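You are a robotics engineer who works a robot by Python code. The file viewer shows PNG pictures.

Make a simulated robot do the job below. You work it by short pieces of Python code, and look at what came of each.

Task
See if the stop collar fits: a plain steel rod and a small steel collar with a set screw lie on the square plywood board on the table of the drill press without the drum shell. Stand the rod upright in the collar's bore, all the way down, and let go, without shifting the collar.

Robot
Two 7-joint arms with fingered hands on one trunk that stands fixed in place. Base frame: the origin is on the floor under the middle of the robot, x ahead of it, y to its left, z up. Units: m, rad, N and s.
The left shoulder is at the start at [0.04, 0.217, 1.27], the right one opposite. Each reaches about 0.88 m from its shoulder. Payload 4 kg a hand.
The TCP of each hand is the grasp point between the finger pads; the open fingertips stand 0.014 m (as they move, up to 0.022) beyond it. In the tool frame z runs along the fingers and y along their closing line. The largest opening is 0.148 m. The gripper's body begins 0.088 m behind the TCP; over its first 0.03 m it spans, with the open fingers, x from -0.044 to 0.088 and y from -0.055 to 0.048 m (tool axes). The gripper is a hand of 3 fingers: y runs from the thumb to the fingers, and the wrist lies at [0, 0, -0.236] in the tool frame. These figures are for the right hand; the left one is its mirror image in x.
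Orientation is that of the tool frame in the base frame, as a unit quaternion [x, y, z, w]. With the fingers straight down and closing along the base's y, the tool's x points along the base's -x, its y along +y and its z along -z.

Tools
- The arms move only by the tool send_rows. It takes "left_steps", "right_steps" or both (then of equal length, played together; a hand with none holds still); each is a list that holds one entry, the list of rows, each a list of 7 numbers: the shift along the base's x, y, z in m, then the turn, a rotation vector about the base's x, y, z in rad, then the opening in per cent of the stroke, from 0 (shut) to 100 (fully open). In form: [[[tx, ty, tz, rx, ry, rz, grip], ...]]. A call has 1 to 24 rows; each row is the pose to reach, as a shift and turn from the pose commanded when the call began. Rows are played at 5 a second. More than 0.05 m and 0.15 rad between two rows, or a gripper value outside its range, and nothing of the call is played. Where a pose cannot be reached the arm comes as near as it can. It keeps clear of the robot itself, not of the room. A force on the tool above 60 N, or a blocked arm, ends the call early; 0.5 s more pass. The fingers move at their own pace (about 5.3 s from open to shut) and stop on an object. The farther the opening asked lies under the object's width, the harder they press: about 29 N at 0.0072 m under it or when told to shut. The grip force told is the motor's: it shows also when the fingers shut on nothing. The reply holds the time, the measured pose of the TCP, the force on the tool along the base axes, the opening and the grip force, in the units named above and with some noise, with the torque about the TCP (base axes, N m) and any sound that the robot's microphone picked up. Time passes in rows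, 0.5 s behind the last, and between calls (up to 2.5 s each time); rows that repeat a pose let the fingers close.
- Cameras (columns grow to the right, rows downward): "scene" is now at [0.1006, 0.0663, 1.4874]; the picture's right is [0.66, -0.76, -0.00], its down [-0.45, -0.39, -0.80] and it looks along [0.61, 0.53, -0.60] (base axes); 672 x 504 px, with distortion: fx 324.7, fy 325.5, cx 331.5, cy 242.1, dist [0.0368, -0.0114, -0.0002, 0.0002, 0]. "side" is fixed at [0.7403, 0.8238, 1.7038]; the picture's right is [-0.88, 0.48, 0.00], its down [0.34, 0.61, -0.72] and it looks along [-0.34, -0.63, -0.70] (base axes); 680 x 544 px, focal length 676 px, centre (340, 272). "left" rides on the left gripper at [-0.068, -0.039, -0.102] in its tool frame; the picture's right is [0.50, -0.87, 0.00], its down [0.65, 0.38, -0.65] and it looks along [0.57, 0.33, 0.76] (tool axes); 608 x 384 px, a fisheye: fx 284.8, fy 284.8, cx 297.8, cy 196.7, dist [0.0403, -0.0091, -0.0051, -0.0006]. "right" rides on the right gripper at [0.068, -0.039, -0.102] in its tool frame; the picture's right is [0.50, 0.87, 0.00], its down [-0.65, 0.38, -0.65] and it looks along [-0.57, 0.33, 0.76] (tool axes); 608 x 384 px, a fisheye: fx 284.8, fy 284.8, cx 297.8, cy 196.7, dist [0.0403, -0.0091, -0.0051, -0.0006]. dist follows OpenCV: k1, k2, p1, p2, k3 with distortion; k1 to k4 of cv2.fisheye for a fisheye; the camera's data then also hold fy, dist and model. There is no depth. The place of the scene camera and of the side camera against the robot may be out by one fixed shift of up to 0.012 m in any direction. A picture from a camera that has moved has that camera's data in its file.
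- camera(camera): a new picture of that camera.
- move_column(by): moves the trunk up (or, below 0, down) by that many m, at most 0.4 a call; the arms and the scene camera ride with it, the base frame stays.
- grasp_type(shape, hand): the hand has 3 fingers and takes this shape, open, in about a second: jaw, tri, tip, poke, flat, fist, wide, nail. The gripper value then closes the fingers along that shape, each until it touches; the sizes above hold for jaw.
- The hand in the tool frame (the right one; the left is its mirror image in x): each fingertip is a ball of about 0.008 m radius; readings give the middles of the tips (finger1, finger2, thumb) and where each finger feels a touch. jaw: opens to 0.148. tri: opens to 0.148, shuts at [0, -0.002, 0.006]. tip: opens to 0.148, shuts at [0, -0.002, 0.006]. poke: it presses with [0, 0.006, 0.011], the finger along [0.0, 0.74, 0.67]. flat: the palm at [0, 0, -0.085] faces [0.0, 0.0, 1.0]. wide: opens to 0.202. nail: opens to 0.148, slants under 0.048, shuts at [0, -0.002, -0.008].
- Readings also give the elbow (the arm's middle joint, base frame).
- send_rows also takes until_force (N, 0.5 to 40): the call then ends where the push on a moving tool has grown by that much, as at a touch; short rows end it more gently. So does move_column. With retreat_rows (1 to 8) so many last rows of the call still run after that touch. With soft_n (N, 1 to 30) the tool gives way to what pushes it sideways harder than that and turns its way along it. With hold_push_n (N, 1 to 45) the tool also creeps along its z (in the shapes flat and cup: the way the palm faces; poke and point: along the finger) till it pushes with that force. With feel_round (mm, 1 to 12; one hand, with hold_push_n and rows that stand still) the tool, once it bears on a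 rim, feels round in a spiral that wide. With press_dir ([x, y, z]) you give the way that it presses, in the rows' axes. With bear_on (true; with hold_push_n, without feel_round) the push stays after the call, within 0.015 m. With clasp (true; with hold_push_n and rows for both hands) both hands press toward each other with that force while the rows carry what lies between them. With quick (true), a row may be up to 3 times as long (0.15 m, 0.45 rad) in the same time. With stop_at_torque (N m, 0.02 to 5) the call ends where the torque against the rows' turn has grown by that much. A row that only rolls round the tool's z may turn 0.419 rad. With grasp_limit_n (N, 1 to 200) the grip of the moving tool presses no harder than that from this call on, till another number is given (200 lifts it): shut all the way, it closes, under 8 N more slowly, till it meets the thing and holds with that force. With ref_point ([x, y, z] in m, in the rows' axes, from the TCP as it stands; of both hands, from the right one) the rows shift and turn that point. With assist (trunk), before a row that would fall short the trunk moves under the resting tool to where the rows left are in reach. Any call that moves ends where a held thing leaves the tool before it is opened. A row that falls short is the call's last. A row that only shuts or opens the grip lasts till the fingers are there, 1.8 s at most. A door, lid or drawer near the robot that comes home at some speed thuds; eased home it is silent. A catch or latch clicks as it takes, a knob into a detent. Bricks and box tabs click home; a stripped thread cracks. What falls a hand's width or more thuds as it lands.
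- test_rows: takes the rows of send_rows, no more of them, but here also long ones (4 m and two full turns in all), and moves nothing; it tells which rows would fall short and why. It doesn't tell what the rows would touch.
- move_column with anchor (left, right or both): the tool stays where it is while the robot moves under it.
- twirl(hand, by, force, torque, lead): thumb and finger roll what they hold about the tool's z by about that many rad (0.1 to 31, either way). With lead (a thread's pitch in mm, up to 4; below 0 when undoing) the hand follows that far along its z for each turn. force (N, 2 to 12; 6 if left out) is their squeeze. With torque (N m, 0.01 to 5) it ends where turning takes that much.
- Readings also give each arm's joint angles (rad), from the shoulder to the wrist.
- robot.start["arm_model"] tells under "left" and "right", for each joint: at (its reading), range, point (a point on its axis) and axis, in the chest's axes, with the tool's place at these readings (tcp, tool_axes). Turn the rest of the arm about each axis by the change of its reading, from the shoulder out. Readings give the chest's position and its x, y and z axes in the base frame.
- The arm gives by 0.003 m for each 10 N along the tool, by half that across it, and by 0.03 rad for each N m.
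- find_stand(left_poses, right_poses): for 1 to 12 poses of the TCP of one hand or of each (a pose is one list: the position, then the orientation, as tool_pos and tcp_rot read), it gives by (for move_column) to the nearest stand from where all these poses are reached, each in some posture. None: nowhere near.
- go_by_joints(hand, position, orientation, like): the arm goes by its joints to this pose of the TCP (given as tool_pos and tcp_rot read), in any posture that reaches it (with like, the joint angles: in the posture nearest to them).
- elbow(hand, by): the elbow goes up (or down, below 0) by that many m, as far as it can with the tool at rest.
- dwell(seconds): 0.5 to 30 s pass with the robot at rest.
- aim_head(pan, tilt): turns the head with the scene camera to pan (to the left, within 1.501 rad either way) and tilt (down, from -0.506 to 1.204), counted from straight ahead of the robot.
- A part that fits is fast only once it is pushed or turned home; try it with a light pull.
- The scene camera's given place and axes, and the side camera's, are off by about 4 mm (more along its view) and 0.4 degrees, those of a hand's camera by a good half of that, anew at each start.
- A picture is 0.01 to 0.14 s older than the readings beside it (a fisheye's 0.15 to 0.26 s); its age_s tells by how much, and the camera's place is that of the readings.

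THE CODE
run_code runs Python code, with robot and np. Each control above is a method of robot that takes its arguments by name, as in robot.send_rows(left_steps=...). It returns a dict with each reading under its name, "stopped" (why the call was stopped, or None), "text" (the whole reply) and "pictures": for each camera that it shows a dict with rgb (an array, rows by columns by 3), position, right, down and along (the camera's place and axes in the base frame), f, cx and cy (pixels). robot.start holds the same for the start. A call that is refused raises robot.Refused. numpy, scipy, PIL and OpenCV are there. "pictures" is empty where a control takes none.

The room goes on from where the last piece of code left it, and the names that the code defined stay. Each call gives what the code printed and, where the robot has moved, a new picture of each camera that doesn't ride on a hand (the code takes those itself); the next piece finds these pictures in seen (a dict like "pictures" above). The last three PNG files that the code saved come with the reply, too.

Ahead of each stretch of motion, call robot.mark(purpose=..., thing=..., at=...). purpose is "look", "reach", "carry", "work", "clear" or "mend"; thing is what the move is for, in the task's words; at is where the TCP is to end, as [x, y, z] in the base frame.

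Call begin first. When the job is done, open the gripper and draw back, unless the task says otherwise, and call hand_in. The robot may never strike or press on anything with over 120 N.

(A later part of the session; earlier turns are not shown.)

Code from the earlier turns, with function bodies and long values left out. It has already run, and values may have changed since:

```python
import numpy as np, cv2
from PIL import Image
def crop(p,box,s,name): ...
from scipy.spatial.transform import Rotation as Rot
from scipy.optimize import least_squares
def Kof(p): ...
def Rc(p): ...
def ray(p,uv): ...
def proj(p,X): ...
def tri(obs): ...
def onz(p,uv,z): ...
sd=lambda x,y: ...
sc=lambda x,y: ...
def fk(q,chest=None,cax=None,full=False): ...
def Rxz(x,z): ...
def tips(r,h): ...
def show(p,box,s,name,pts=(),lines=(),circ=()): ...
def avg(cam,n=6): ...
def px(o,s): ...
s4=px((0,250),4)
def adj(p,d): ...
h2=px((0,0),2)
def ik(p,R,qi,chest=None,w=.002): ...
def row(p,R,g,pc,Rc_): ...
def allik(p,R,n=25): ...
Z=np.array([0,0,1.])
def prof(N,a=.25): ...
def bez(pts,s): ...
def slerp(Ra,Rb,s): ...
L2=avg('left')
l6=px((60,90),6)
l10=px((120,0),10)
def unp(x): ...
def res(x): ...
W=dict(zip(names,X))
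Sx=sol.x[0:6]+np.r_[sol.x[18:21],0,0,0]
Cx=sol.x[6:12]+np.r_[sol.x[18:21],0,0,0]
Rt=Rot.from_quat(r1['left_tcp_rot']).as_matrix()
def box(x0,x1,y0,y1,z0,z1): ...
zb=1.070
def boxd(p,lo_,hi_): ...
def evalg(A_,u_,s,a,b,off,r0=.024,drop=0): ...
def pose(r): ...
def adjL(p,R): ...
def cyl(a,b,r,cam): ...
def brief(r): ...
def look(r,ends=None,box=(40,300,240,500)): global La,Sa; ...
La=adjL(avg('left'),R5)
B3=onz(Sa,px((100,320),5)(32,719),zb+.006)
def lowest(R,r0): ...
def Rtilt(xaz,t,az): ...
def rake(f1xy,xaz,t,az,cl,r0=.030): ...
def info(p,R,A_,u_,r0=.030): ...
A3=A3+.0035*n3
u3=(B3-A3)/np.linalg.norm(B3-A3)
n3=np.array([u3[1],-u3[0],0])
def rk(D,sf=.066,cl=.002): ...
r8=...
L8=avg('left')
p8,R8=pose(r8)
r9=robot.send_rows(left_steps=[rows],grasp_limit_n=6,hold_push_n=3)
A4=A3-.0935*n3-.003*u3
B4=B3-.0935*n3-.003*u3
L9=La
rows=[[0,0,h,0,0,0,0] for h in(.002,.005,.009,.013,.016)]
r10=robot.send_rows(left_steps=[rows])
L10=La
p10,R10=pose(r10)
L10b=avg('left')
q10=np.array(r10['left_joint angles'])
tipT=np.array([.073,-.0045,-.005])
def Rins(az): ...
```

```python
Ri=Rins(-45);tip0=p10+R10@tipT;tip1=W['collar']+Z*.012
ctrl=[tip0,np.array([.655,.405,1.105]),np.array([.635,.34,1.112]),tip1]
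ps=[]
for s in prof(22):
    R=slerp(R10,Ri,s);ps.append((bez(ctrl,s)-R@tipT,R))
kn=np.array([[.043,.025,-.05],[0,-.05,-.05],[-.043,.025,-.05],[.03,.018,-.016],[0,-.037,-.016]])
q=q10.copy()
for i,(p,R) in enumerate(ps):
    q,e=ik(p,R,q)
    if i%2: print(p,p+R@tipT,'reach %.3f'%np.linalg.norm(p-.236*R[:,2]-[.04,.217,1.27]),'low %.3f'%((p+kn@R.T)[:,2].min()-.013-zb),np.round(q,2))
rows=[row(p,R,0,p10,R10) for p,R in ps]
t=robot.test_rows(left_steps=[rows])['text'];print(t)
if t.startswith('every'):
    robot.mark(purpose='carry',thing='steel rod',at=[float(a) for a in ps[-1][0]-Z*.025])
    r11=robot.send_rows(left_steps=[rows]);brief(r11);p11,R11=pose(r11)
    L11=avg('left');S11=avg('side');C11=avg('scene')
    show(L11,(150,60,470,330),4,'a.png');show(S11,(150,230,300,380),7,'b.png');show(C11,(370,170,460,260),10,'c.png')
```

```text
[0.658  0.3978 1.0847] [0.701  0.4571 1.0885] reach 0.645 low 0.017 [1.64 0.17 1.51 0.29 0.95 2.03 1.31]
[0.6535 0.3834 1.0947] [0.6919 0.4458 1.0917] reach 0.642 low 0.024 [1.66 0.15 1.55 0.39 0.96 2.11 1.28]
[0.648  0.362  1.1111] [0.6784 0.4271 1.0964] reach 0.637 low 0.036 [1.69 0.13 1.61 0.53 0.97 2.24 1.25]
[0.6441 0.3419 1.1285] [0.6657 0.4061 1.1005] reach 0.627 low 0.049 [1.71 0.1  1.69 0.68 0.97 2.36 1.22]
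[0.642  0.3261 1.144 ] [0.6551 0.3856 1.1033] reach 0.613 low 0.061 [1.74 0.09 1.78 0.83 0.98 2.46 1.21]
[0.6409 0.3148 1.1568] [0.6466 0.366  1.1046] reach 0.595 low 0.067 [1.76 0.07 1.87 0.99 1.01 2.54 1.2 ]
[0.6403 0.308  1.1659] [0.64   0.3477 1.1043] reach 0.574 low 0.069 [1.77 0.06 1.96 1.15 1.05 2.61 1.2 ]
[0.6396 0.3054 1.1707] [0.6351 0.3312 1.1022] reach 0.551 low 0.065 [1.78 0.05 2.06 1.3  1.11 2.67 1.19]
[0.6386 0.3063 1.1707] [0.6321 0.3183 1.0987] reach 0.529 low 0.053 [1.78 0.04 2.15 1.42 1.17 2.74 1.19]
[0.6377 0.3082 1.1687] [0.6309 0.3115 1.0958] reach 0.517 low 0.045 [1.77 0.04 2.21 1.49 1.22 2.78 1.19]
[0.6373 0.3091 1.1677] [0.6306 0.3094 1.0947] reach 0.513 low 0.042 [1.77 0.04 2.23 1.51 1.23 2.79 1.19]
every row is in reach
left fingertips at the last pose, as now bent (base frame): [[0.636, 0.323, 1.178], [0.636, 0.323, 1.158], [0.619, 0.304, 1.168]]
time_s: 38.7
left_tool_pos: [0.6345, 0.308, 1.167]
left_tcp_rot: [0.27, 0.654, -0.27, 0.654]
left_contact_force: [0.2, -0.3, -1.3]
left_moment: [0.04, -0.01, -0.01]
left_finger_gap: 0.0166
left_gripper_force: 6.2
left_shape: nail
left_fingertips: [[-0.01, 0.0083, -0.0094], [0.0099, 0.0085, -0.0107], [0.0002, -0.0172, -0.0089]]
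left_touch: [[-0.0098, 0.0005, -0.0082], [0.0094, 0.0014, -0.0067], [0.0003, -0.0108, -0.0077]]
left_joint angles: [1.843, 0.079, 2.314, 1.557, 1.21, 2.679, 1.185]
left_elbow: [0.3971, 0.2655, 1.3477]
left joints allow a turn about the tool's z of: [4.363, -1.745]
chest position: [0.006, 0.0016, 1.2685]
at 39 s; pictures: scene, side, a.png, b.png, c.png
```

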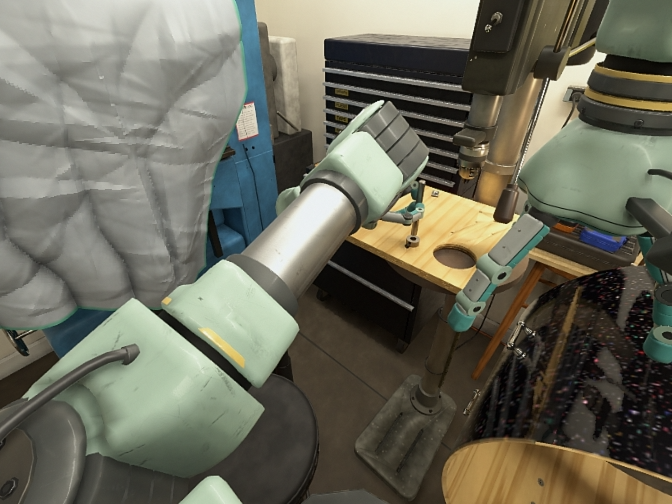

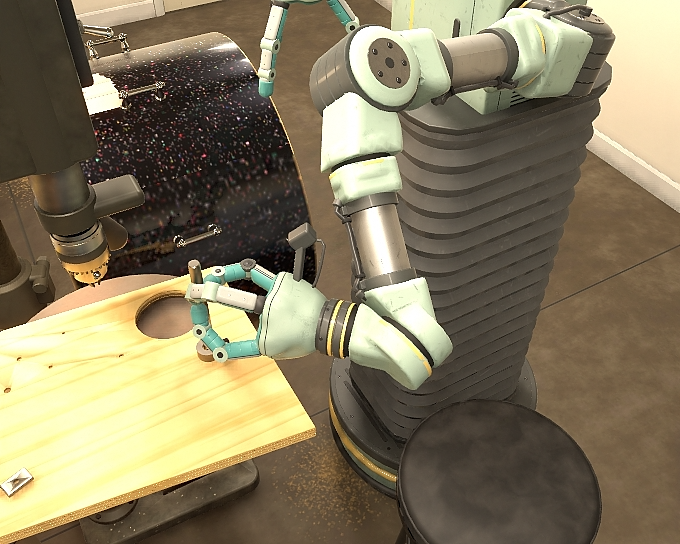

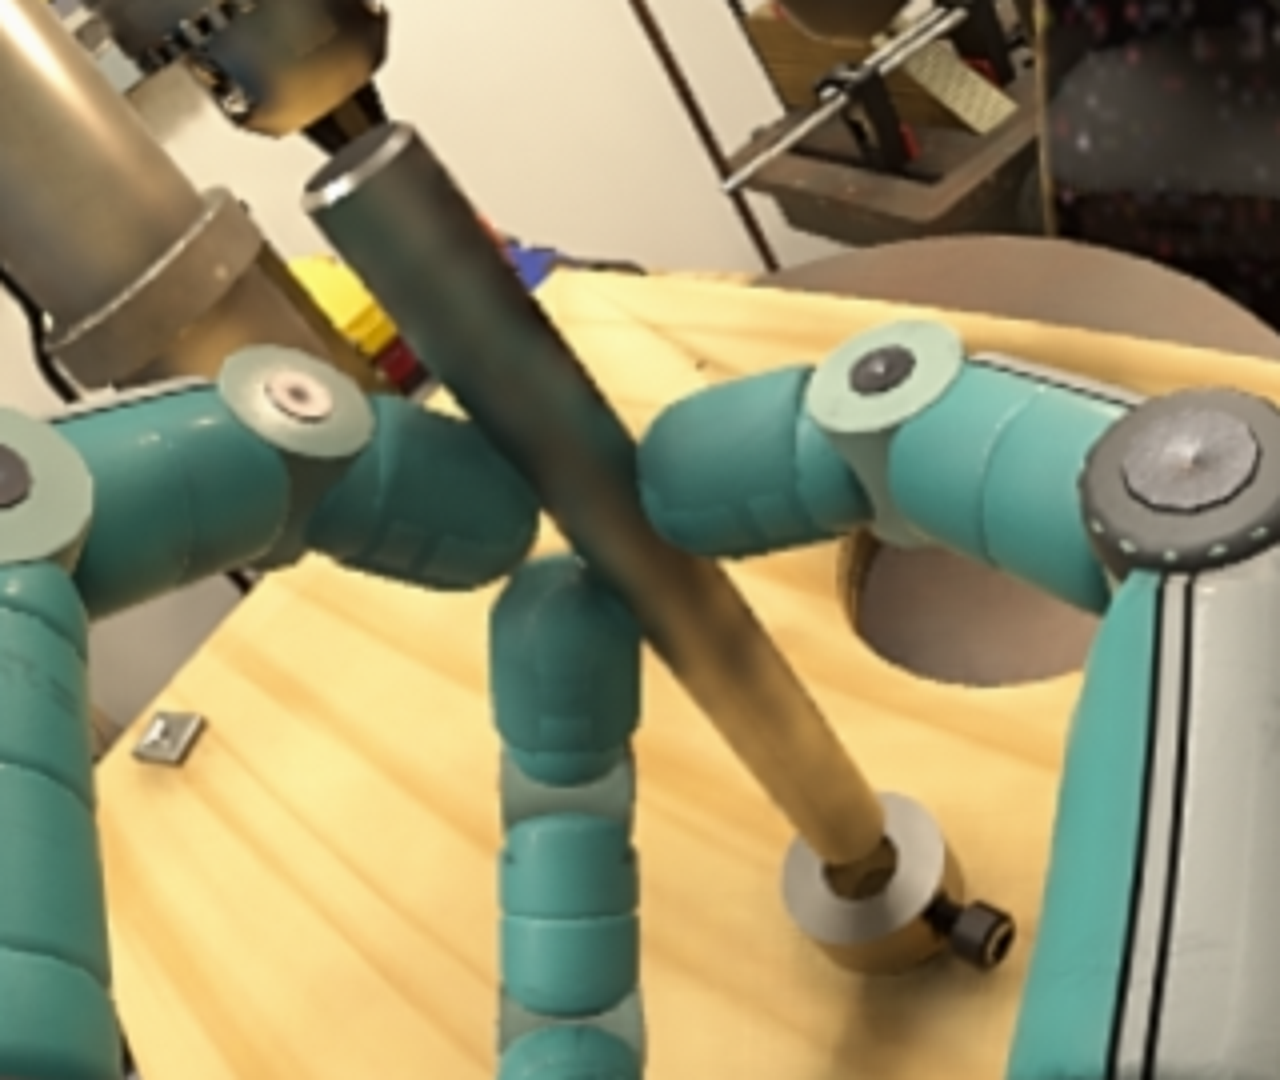

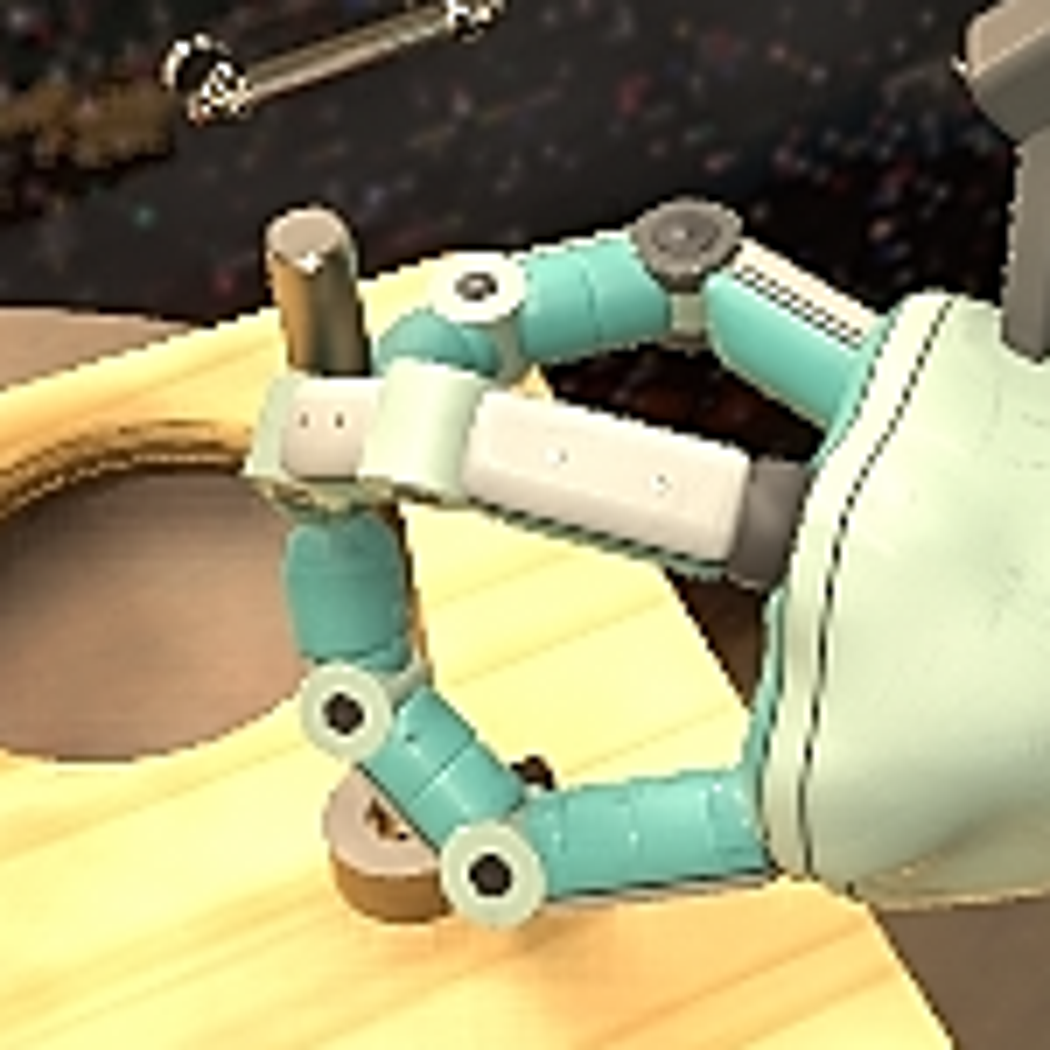

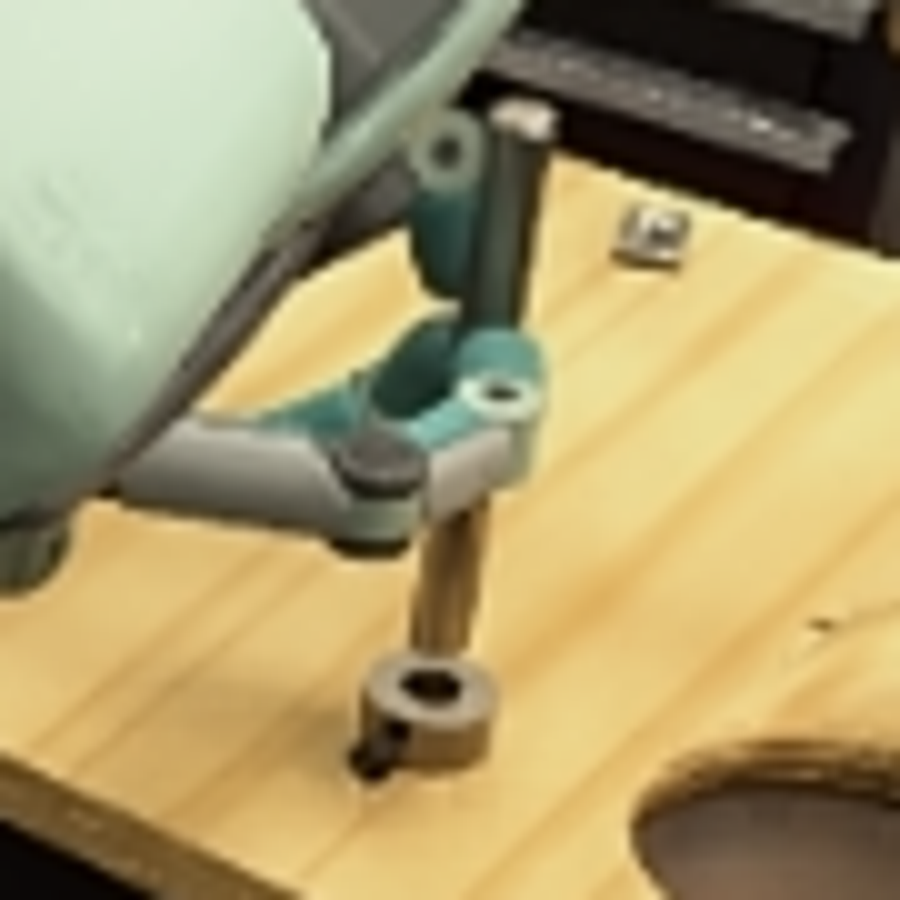

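```python
from scipy.ndimage import map_coordinates, gaussian_filter1d
def edges(p,uv,nv,w):
    ts=np.arange(-w-1.5,w+1.51,.1);P_=uv[:,None,:]+ts[None,:,None]*nv[:,None,:]
    pr=np.stack([map_coordinates(p['rgb'][...,c].astype(float),[P_[...,1],P_[...,0]],order=3,mode='nearest') for c in range(3)],-1)
    g=np.linalg.norm(gaussian_filter1d(pr,4,axis=1,order=1),axis=-1)*10;g[:,np.abs(ts)>w]=0
    k=g.argmax(1);return uv+ts[k][:,None]*nv,g.max(1)*(np.abs(ts[k])<w-.15)
def circ3(c,r,th): return c+r*np.c_[np.cos(th),np.sin(th),0*th]
def feat(m,cam,kind,a):
    c=m['c'];b=m['b'];d=np.r_[m['t'],1.];d/=np.linalg.norm(d)
    v=cam['position']-b;v=v-d*(v@d);D=np.linalg.norm(v);v/=D;w=np.cross(d,v);az=np.arctan2(*(cam['position']-c)[[1,0]])
    if kind=='out': return circ3(c,m['Ro'],az+a)
    if kind=='in': return circ3(c,m['Ri'],az+a)
    if kind=='base': return circ3(c-Z*m['h'],m['Ro'],az+a)
    if kind in 'lr':
        k=m['r']/D;return b+a[:,None]*d+m['r']*(k*v+(1 if kind=='r' else -1)*np.sqrt(1-k*k)*w)
    if kind=='end': return b+d*.0008+m['r']*(np.cos(a)[:,None]*v+np.sin(a)[:,None]*w)
def model(x): return dict(c=x[0:3],b=x[3:6],t=x[6:8],Ro=x[8],Ri=x[9],h=x[10],r=x[11],L=x[12])
def fit(x0,views,sig,its=(4,2.5,1.5,1.2),verbose=True):
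    x=np.r_[x0,np.zeros(6*len(views))];sg=np.r_[sig,np.concatenate([[v['sp']]*3+[v['sr']]*3 for v in views])];xi=x.copy()
    def cam(x,i): return adj(views[i]['p'],x[13+6*i:19+6*i])
    def ptsres(x,wt):
        m=model(x);d=np.r_[m['t'],1.];d/=np.linalg.norm(d);r=[]
        for i,v in enumerate(views):
            for k,uv,s in v.get('pts',[]):
                X=m['b']+m['L']*d if k=='top' else m['c'] if k=='c' else m['b'] if k=='b' else W[k]
                if k in('c','b') and not wt: continue
                r+=list((proj(cam(x,i),X)[0]-uv)/s)
        return np.array(r)
    x=least_squares(lambda x:np.r_[ptsres(x,1),(x-xi)/sg],x,x_scale=.001).x
    for w in its:
        E=[]
        for i,v in enumerate(views):
            cm=cam(x,i)
            for kind,a in v['f']:
                uv=proj(cm,feat(model(x),cm,kind,a));t=proj(cm,feat(model(x),cm,kind,a+1e-4))-uv;nv=np.c_[-t[:,1],t[:,0]];nv/=np.linalg.norm(nv,axis=1)[:,None]
                e,g=edges(v['p'],uv,nv,min(w,v.get('w',9)));ok=g>12
                if ok.any(): E.append((i,kind,a[ok],e[ok],nv[ok]))
        def er(x):
            m=model(x);cs_=[cam(x,i) for i in range(len(views))]
            return [((proj(cs_[i],feat(m,cs_[i],k,a))-e)*nv).sum(1) for i,k,a,e,nv in E]
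        s=least_squares(lambda x:np.r_[np.concatenate(er(x))/.4,ptsres(x,0),(x-xi)/sg],x,x_scale=.001,loss='soft_l1');x=s.x
    m=model(x)
    if verbose:
        print([(views[e[0]]['n'],e[1],len(r),round(r.mean(),2),round(r.std(),2)) for e,r in zip(E,er(x))].__repr__().replace('np.float64',''))
        print({k:np.round(np.array(v)*1e3,2).tolist() for k,v in m.items()});print(np.round(x[13:].reshape(-1,6)*1e3,1),np.round(ptsres(x,0),1))
        print('tip - bore mm',np.round((m['b']-m['c'])*1e3,2),'tilt deg',np.degrees(m['t']))
    return x,m,[cam(x,i) for i in range(len(views))]
ls=np.linspace;rd=np.radians
a4=px((150,60),4);b7=px((150,230),7);c10=px((370,170),10)
VL=dict(n='L',p=adjL(L11,R11),sp=.0015,sr=.003,pts=[('top',a4(358,162),.8),('c',a4(861,866),.5),('b',a4(843,830),1),('nut',a4(168,738),1)],
 f=[('out',rd(ls(-105,155,40))),('in',rd(ls(-70,110,14))),('base',rd(ls(-60,15,10))),('l',np.r_[ls(.008,.045,20),ls(.1,.116,10)]),('r',np.r_[ls(.008,.05,20),ls(.084,.096,8),ls(.108,.116,6)]),('end',rd(ls(-50,70,10)))])
VC=dict(n='C',p=adj(C11,Cx),sp=.0015,sr=.002,w=1.3,pts=[('top',c10(523,120),.3),('c',c10(432,686),.3),('b',c10(439,641),.7),('nut',c10(652,238),.7),('h1',c10(822,626),.4)],
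 f=[('out',rd(np.r_[ls(-140,-90,5),ls(90,130,5)])),('in',rd(ls(-180,160,14))),('l',ls(.003,.022,7)),('r',np.r_[ls(.003,.028,9),ls(.08,.105,8)])])
VS=dict(n='S',p=adj(S11,Sx),sp=.0015,sr=.002,w=1.5,pts=[('top',b7(308,234),.4),('c',s4(831,383),.3),('nut',s4(67,927),1),('h1',s4(485,423),.5),('c1',s4(1263,711),.5)],
 f=[('out',rd(ls(-115,-5,14))),('base',rd(ls(-70,0,10))),('l',ls(.094,.103,5))])
V8=dict(n='L8',p=adjL(L8,R8),sp=.0015,sr=.003,pts=[('c',h2(160,180),.5),('c1',h2(998,111),.7),('h1',h2(110,409),.7),('nut',h2(396,664),1.2)],f=[('out',rd(ls(-180,170,40))),('in',rd(ls(-180,165,24)))])
V2=dict(n='L2',p=adjL(L2,Rt),sp=.0015,sr=.003,pts=[('c',l10(531,57),.5),('c1',h2(984,119),.7),('h1',l6(141,151),.7),('nut',l6(750,1044),1.2)],f=[('out',rd(ls(-170,-20,20))),('in',rd(ls(-180,0,14)))])
x0=np.r_[W['collar'],p11+R11@tipT,0,0,.014,.0064,.013,.006,.119]
sig=np.r_[.001,.001,.0007,.01,.01,.01,.1,.1,.001,.001,.002,.0005,.002]
x11,m11,cm11=fit(x0,[VL,VC,VS,V8,V2],sig)
def overlay(m,cam,box,s,name):
    d=np.r_[m['t'],1.];th=ls(0,2*np.pi,60)
    return show(cam,box,s,name,lines=cyl(m['b'],m['b']+d*m['L'],m['r'],cam)+[circ3(m['c'],m['Ro'],th),circ3(m['c'],m['Ri'],th),circ3(m['c']-Z*m['h'],m['Ro'],th)])
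overlay(m11,cm11[0],(210,80,420,310),5,'a.png');overlay(m11,cm11[1],(385,172,445,255),12,'b.png');overlay(m11,cm11[2],(170,250,250,370),8,'c.png');
```

```text
[('L', 'out', 33, (-0.03), (0.21)), ('L', 'in', 14, (0.09), (0.17)), ('L', 'base', 7, (0.05), (0.27)), ('L', 'l', 30, (0.02), (0.27)), ('L', 'r', 34, (-0.01), (0.14)), ('L', 'end', 10, (0.05), (0.24)), ('C', 'out', 10, (0.02), (0.08)), ('C', 'in', 14, (0.08), (0.12)), ('C', 'l', 6, (-0.04), (0.2)), ('C', 'r', 17, (0.05), (0.11)), ('S', 'out', 13, (0.02), (0.18)), ('S', 'base', 10, (-0.03), (0.13)), ('S', 'l', 5, (0.08), (0.16)), ('L8', 'out', 40, (0.01), (0.13)), ('L8', 'in', 24, (-0.03), (0.1)), ('L2', 'out', 20, (-0.01), (0.1)), ('L2', 'in', 14, (-0.02), (0.11))]
{'c': [630.62, 309.48, 1083.01], 'b': [628.06, 308.63, 1095.5], 't': [-11.78, 10.95], 'Ro': 13.94, 'Ri': 6.39, 'h': 12.65, 'r': 6.22, 'L': 119.49}
[[ 0.3 -2.   1.1  0.8 -1.  -0.6]
 [-0.2 -0.1  0.5  0.  -0.2 -0.1]
 [-0.1 -0.  -0.  -0.2 -0.1 -0. ]
 [-0.4  1.2  0.5 -0.1 -0.4  0.6]
 [ 0.  -0.1 -0.1  0.4  0.5  0.1]] [-0.6  0.7 -0.5 -0.5 -0.8 -0.8  0.2 -0.5 -0.4  0.4 -0.4  0.4 -0.3 -0.2
  0.   0.6  0.   0.1  0.1 -0.3 -0.7  0.3 -0.2  0.2  0.1  0.1 -0.2  0.1
  0.4 -0.2]
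tip - bore mm [-2.55 -0.84 12.49] tilt deg [-0.675   0.6276]
at 39 s; pictures: a.png, b.png, c.png
```

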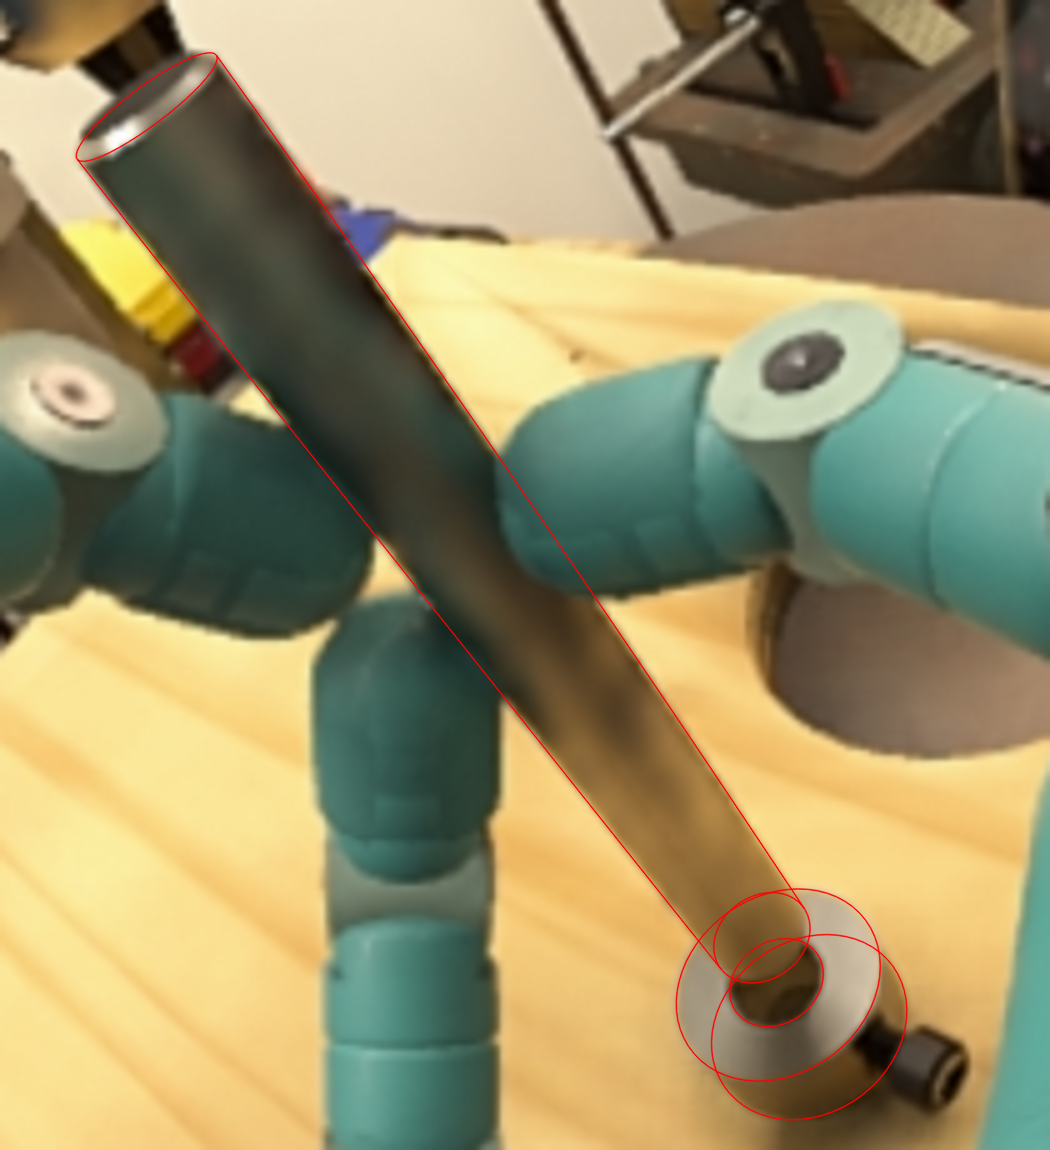

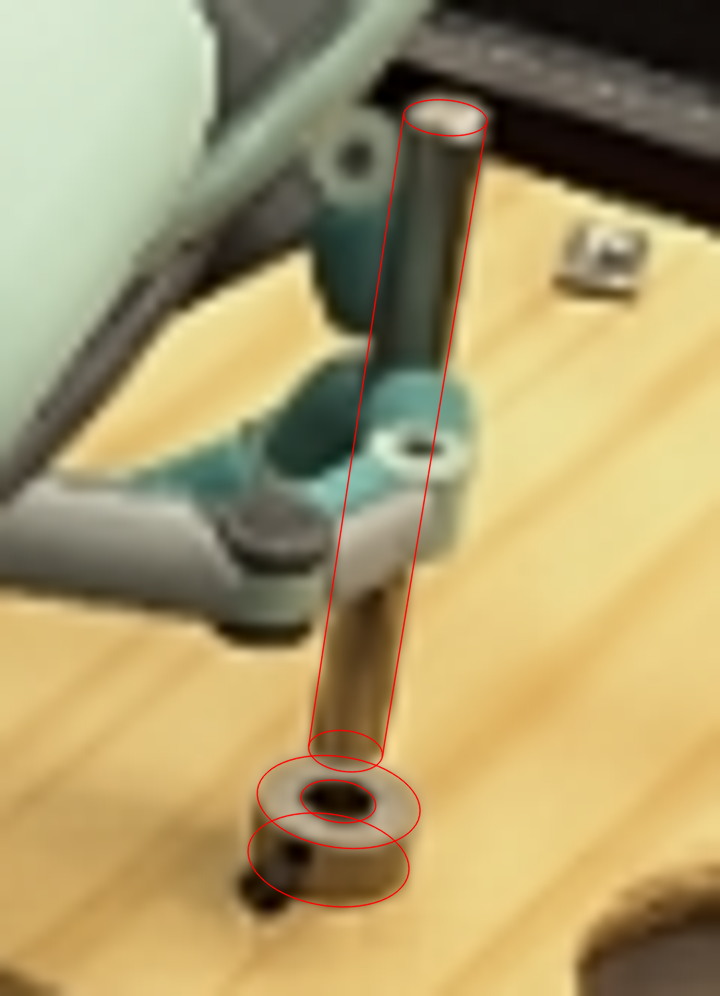

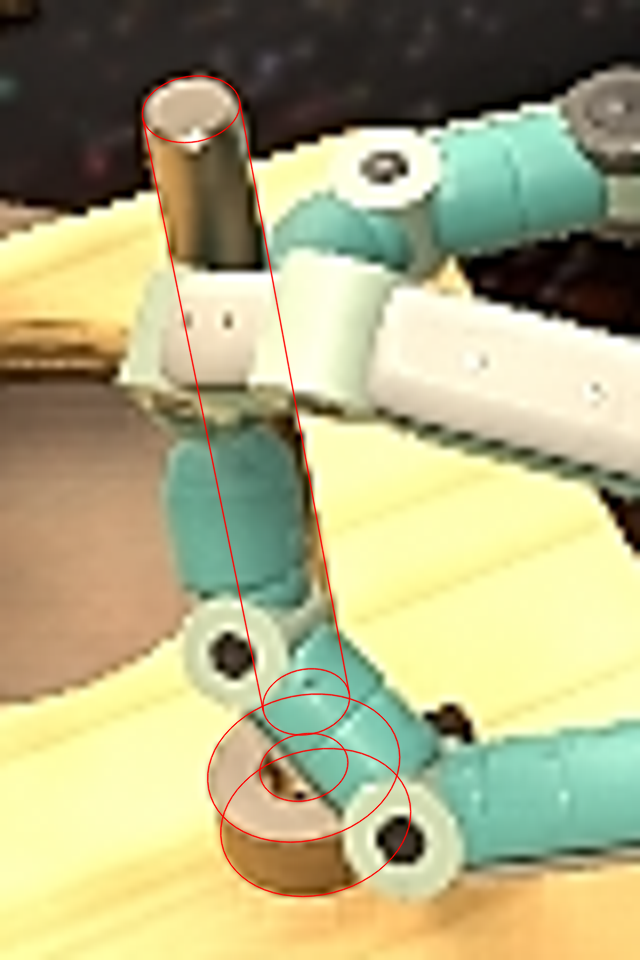

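```python
def corr(m,p,hgt,tilt=True):
    d=np.r_[m['t'],1.];d/=np.linalg.norm(d);rv=np.cross(d,Z)*tilt;M=Rot.from_rotvec(rv).as_matrix()
    return m['c']+Z*hgt+M@(p-m['b'])-p,rv
dp,rv=corr(m11,p11,.003);print(dp,rv)
rows=[[float(a) for a in np.r_[dp*s,rv*s,0]] for s in(.2,.5,.8,.96,1)]
r12=robot.send_rows(left_steps=[rows]);brief(r12);p12,R12=pose(r12)
L12=avg('left');S12=avg('side');C12=avg('scene')
show(L12,(150,60,470,330),4,'a.png');show(S12,(150,230,300,380),7,'b.png');show(C12,(370,170,460,260),10,'c.png');
```

```text
[ 0.0034  0.0001 -0.0096] [ 0.011   0.0118 -0.    ]
time_s: 40.9
left_tool_pos: [0.6409, 0.3102, 1.1589]
left_tcp_rot: [0.272, 0.659, -0.269, 0.647]
left_contact_force: [0.0, 0.4, -1.8]
left_moment: [0.02, -0.02, -0.01]
left_finger_gap: 0.0166
left_gripper_force: 5.8
left_shape: nail
left_fingertips: [[-0.01, 0.0083, -0.0094], [0.0099, 0.0085, -0.0107], [0.0002, -0.0172, -0.0089]]
left_touch: [[-0.0099, 0.0005, -0.0082], [0.0092, 0.0013, -0.0063], [0.0002, -0.0109, -0.008]]
left_joint angles: [1.805, 0.065, 2.279, 1.522, 1.253, 2.679, 1.227]
left_elbow: [0.3988, 0.2622, 1.3324]
left joints allow a turn about the tool's z of: [4.363, -1.745]
chest position: [0.0061, 0.0016, 1.2685]
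at 41 s; pictures: scene, side, a.png, b.png, c.png
```

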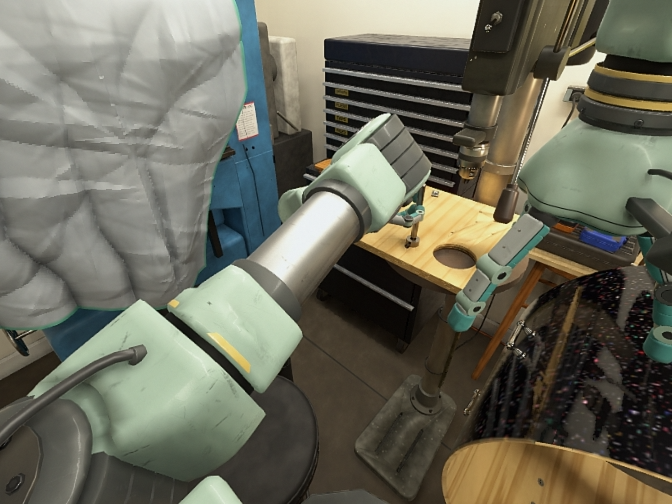

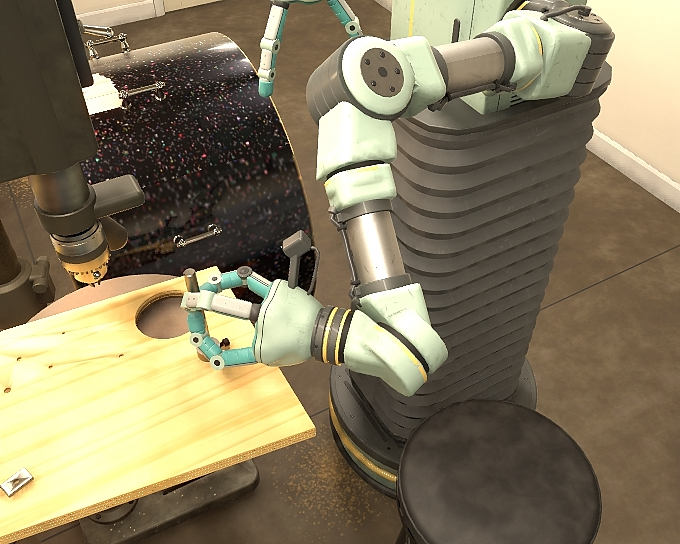

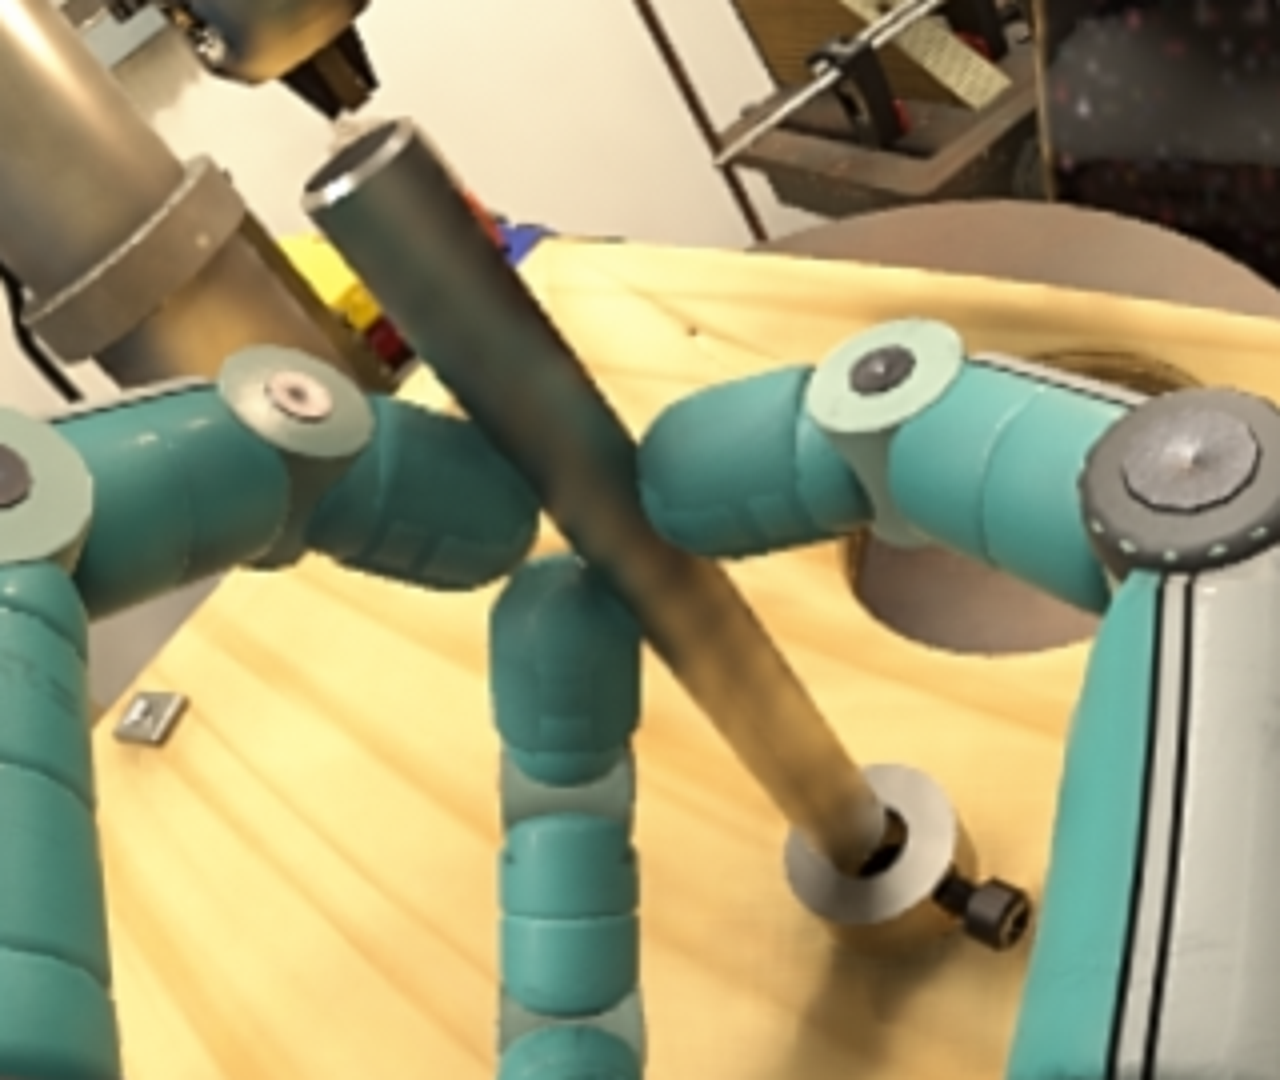

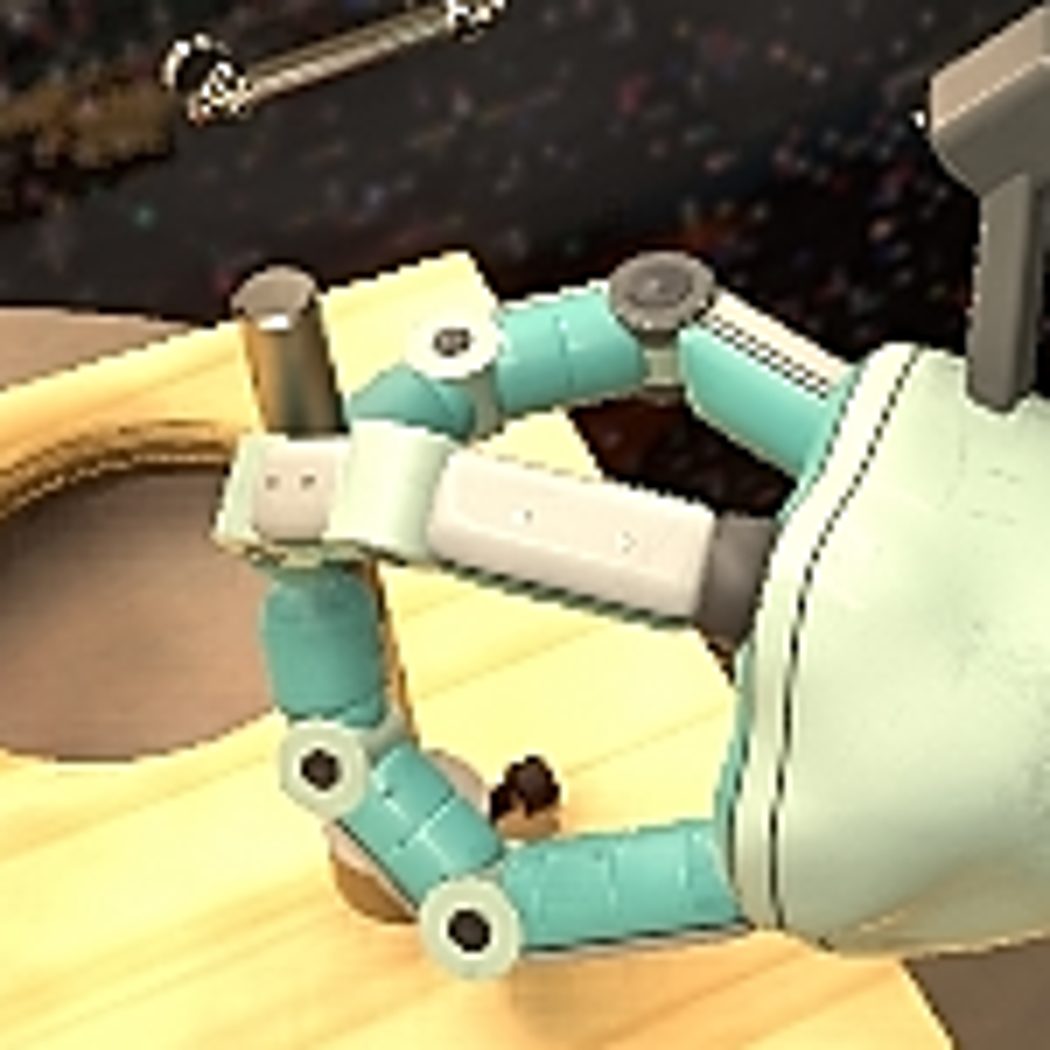

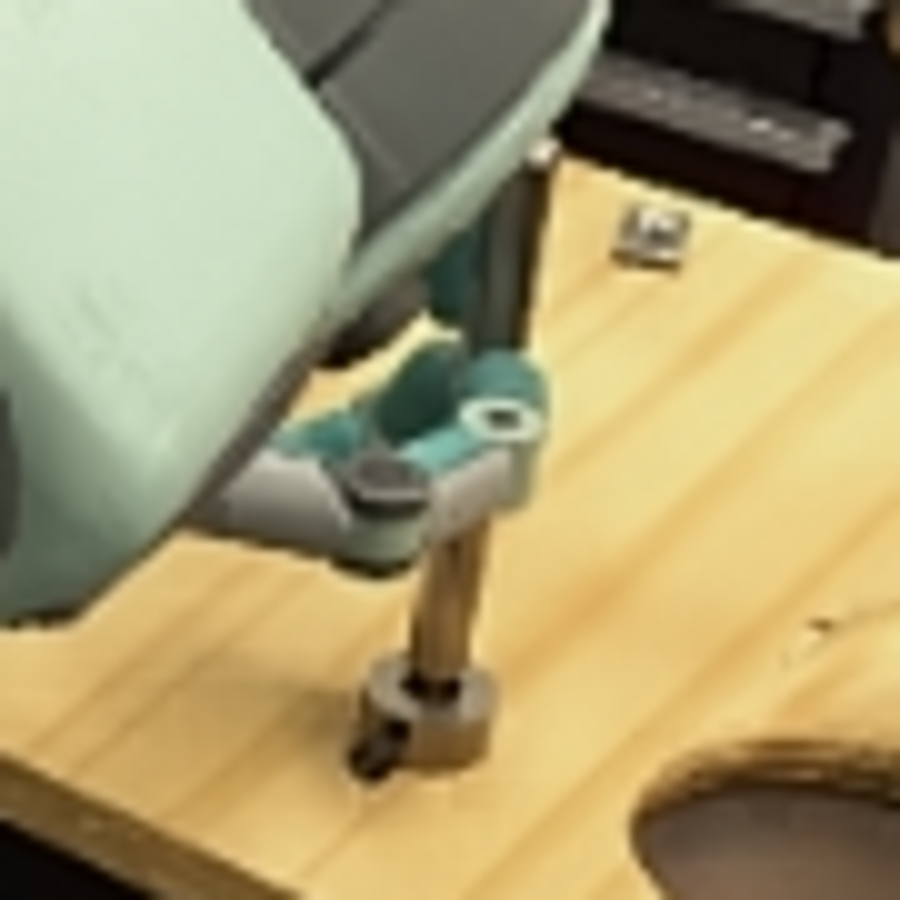

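```python
bT=R11.T@(m11['b']-p11);dT=R11.T@np.r_[m11['t'],1.]
def measure(r,L,S,C,cL,topS,tag='',lr=((.008,.045),(.008,.05)),inn=(-20,120),out=(-100,160)):
    p,R=pose(r);d=R@dT
    VL=dict(n='L',p=adjL(L,R),sp=.0015,sr=.003,pts=[('top',a4(358,162),.8),('c',cL,.5),('b',proj(cm11[0],m11['b'])[0],.5)],
     f=[('out',rd(ls(*out,40))),('in',rd(ls(*inn,10))),('l',np.r_[ls(*lr[0],20),ls(.1,.116,10)]),('r',np.r_[ls(*lr[1],20),ls(.084,.096,8),ls(.111,.116,6)]),('end',rd(ls(0,70,8)))])
    VC=dict(n='C',p=adj(C,Cx),sp=.0015,sr=.002,w=1.,pts=[('c',c10(432,686),.3),('nut',c10(652,238),.7),('h1',c10(822,626),.4),('collar',proj(cm11[1],W['collar'])[0],.1)],
     f=[('out',rd(np.r_[ls(-130,-90,5),ls(90,120,5)])),('l',ls(.006,.022,6)),('r',np.r_[ls(.006,.028,8),ls(.08,.11,8)])])
    VS=dict(n='S',p=dict(cm11[2],rgb=S['rgb']),sp=.0001,sr=.0001,w=1.5,pts=[('top',topS,.3)],f=[('l',ls(.094,.108,6)),('r',ls(.094,.11,6))])
    x0=x11[:13].copy();x0[3:6]=p+R@bT;x0[6:8]=d[:2]/d[2]
    sig=np.r_[.0001,.0001,.0001,.004,.004,.004,.02,.02,.0001,.0001,.0001,.0001,.0002]
    x,m,cm=fit(x0,[VL,VC,VS],sig,its=(2,1.5,1.2))
    overlay(m,cm[0],(310,215,420,310),10,'a.png');overlay(m,cm[1],(385,172,445,255),12,'b.png');overlay(m,cm[2],(170,250,250,370),8,'c.png')
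    print('pred from readings',np.round((p+R@bT-m['c'])*1e3,2),np.degrees(d[:2]))
    return x,m,cm
x12,m12,cm12=measure(r12,L12,S12,C12,a4(869,842),b7(275,295))
Lb=avg('left');print(np.abs(Lb['rgb']-L12['rgb'])[240:300,340:410].mean(),Lb['age_s'],L12['age_s'])
print(robot.test_rows(left_steps=[[[0,0,0,0,0,0,0]]])['text'],tips(r12,'left'))
```

```text
[('L', 'out', 38, (-0.0), (0.19)), ('L', 'in', 10, (0.06), (0.17)), ('L', 'l', 28, (0.03), (0.27)), ('L', 'r', 33, (-0.02), (0.15)), ('L', 'end', 8, (-0.0), (0.41)), ('C', 'out', 10, (0.08), (0.14)), ('C', 'l', 6, (-0.1), (0.24)), ('C', 'r', 16, (0.09), (0.15)), ('S', 'l', 6, (-0.01), (0.12)), ('S', 'r', 6, (0.16), (0.12))]
{'c': [630.65, 309.48, 1083.01], 'b': [632.19, 310.27, 1086.62], 't': [9.93, 3.34], 'Ro': 13.93, 'Ri': 6.35, 'h': 12.65, 'r': 6.21, 'L': 119.5}
[[-0.4 -1.   0.4 -0.8  2.9 -0.4]
 [ 0.1 -0.3  0.2  1.2  0.1 -0.4]
 [-0.   0.  -0.   0.   0.  -0. ]] [-0.8  0.3  0.2 -0.6 -0.4  0.3 -0.1  0.  -0.2  0.5]
tip - bore mm [1.54 0.79 3.6 ] tilt deg [0.5689 0.1914]
pred from readings [2.82 2.12 4.5 ] [0.1322 0.0322]
4.723068783068784 0.234 0.234
every row is in reach
left fingertips at the last pose, as now bent (base frame): [[0.64, 0.323, 1.168], [0.639, 0.323, 1.148], [0.623, 0.304, 1.158]] [[0.6403 0.3226 1.169 ]
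 [0.6392 0.3239 1.1492]
 [0.6224 0.3043 1.1589]]
at 41 s; pictures: scene, side, a.png, b.png, c.png
```

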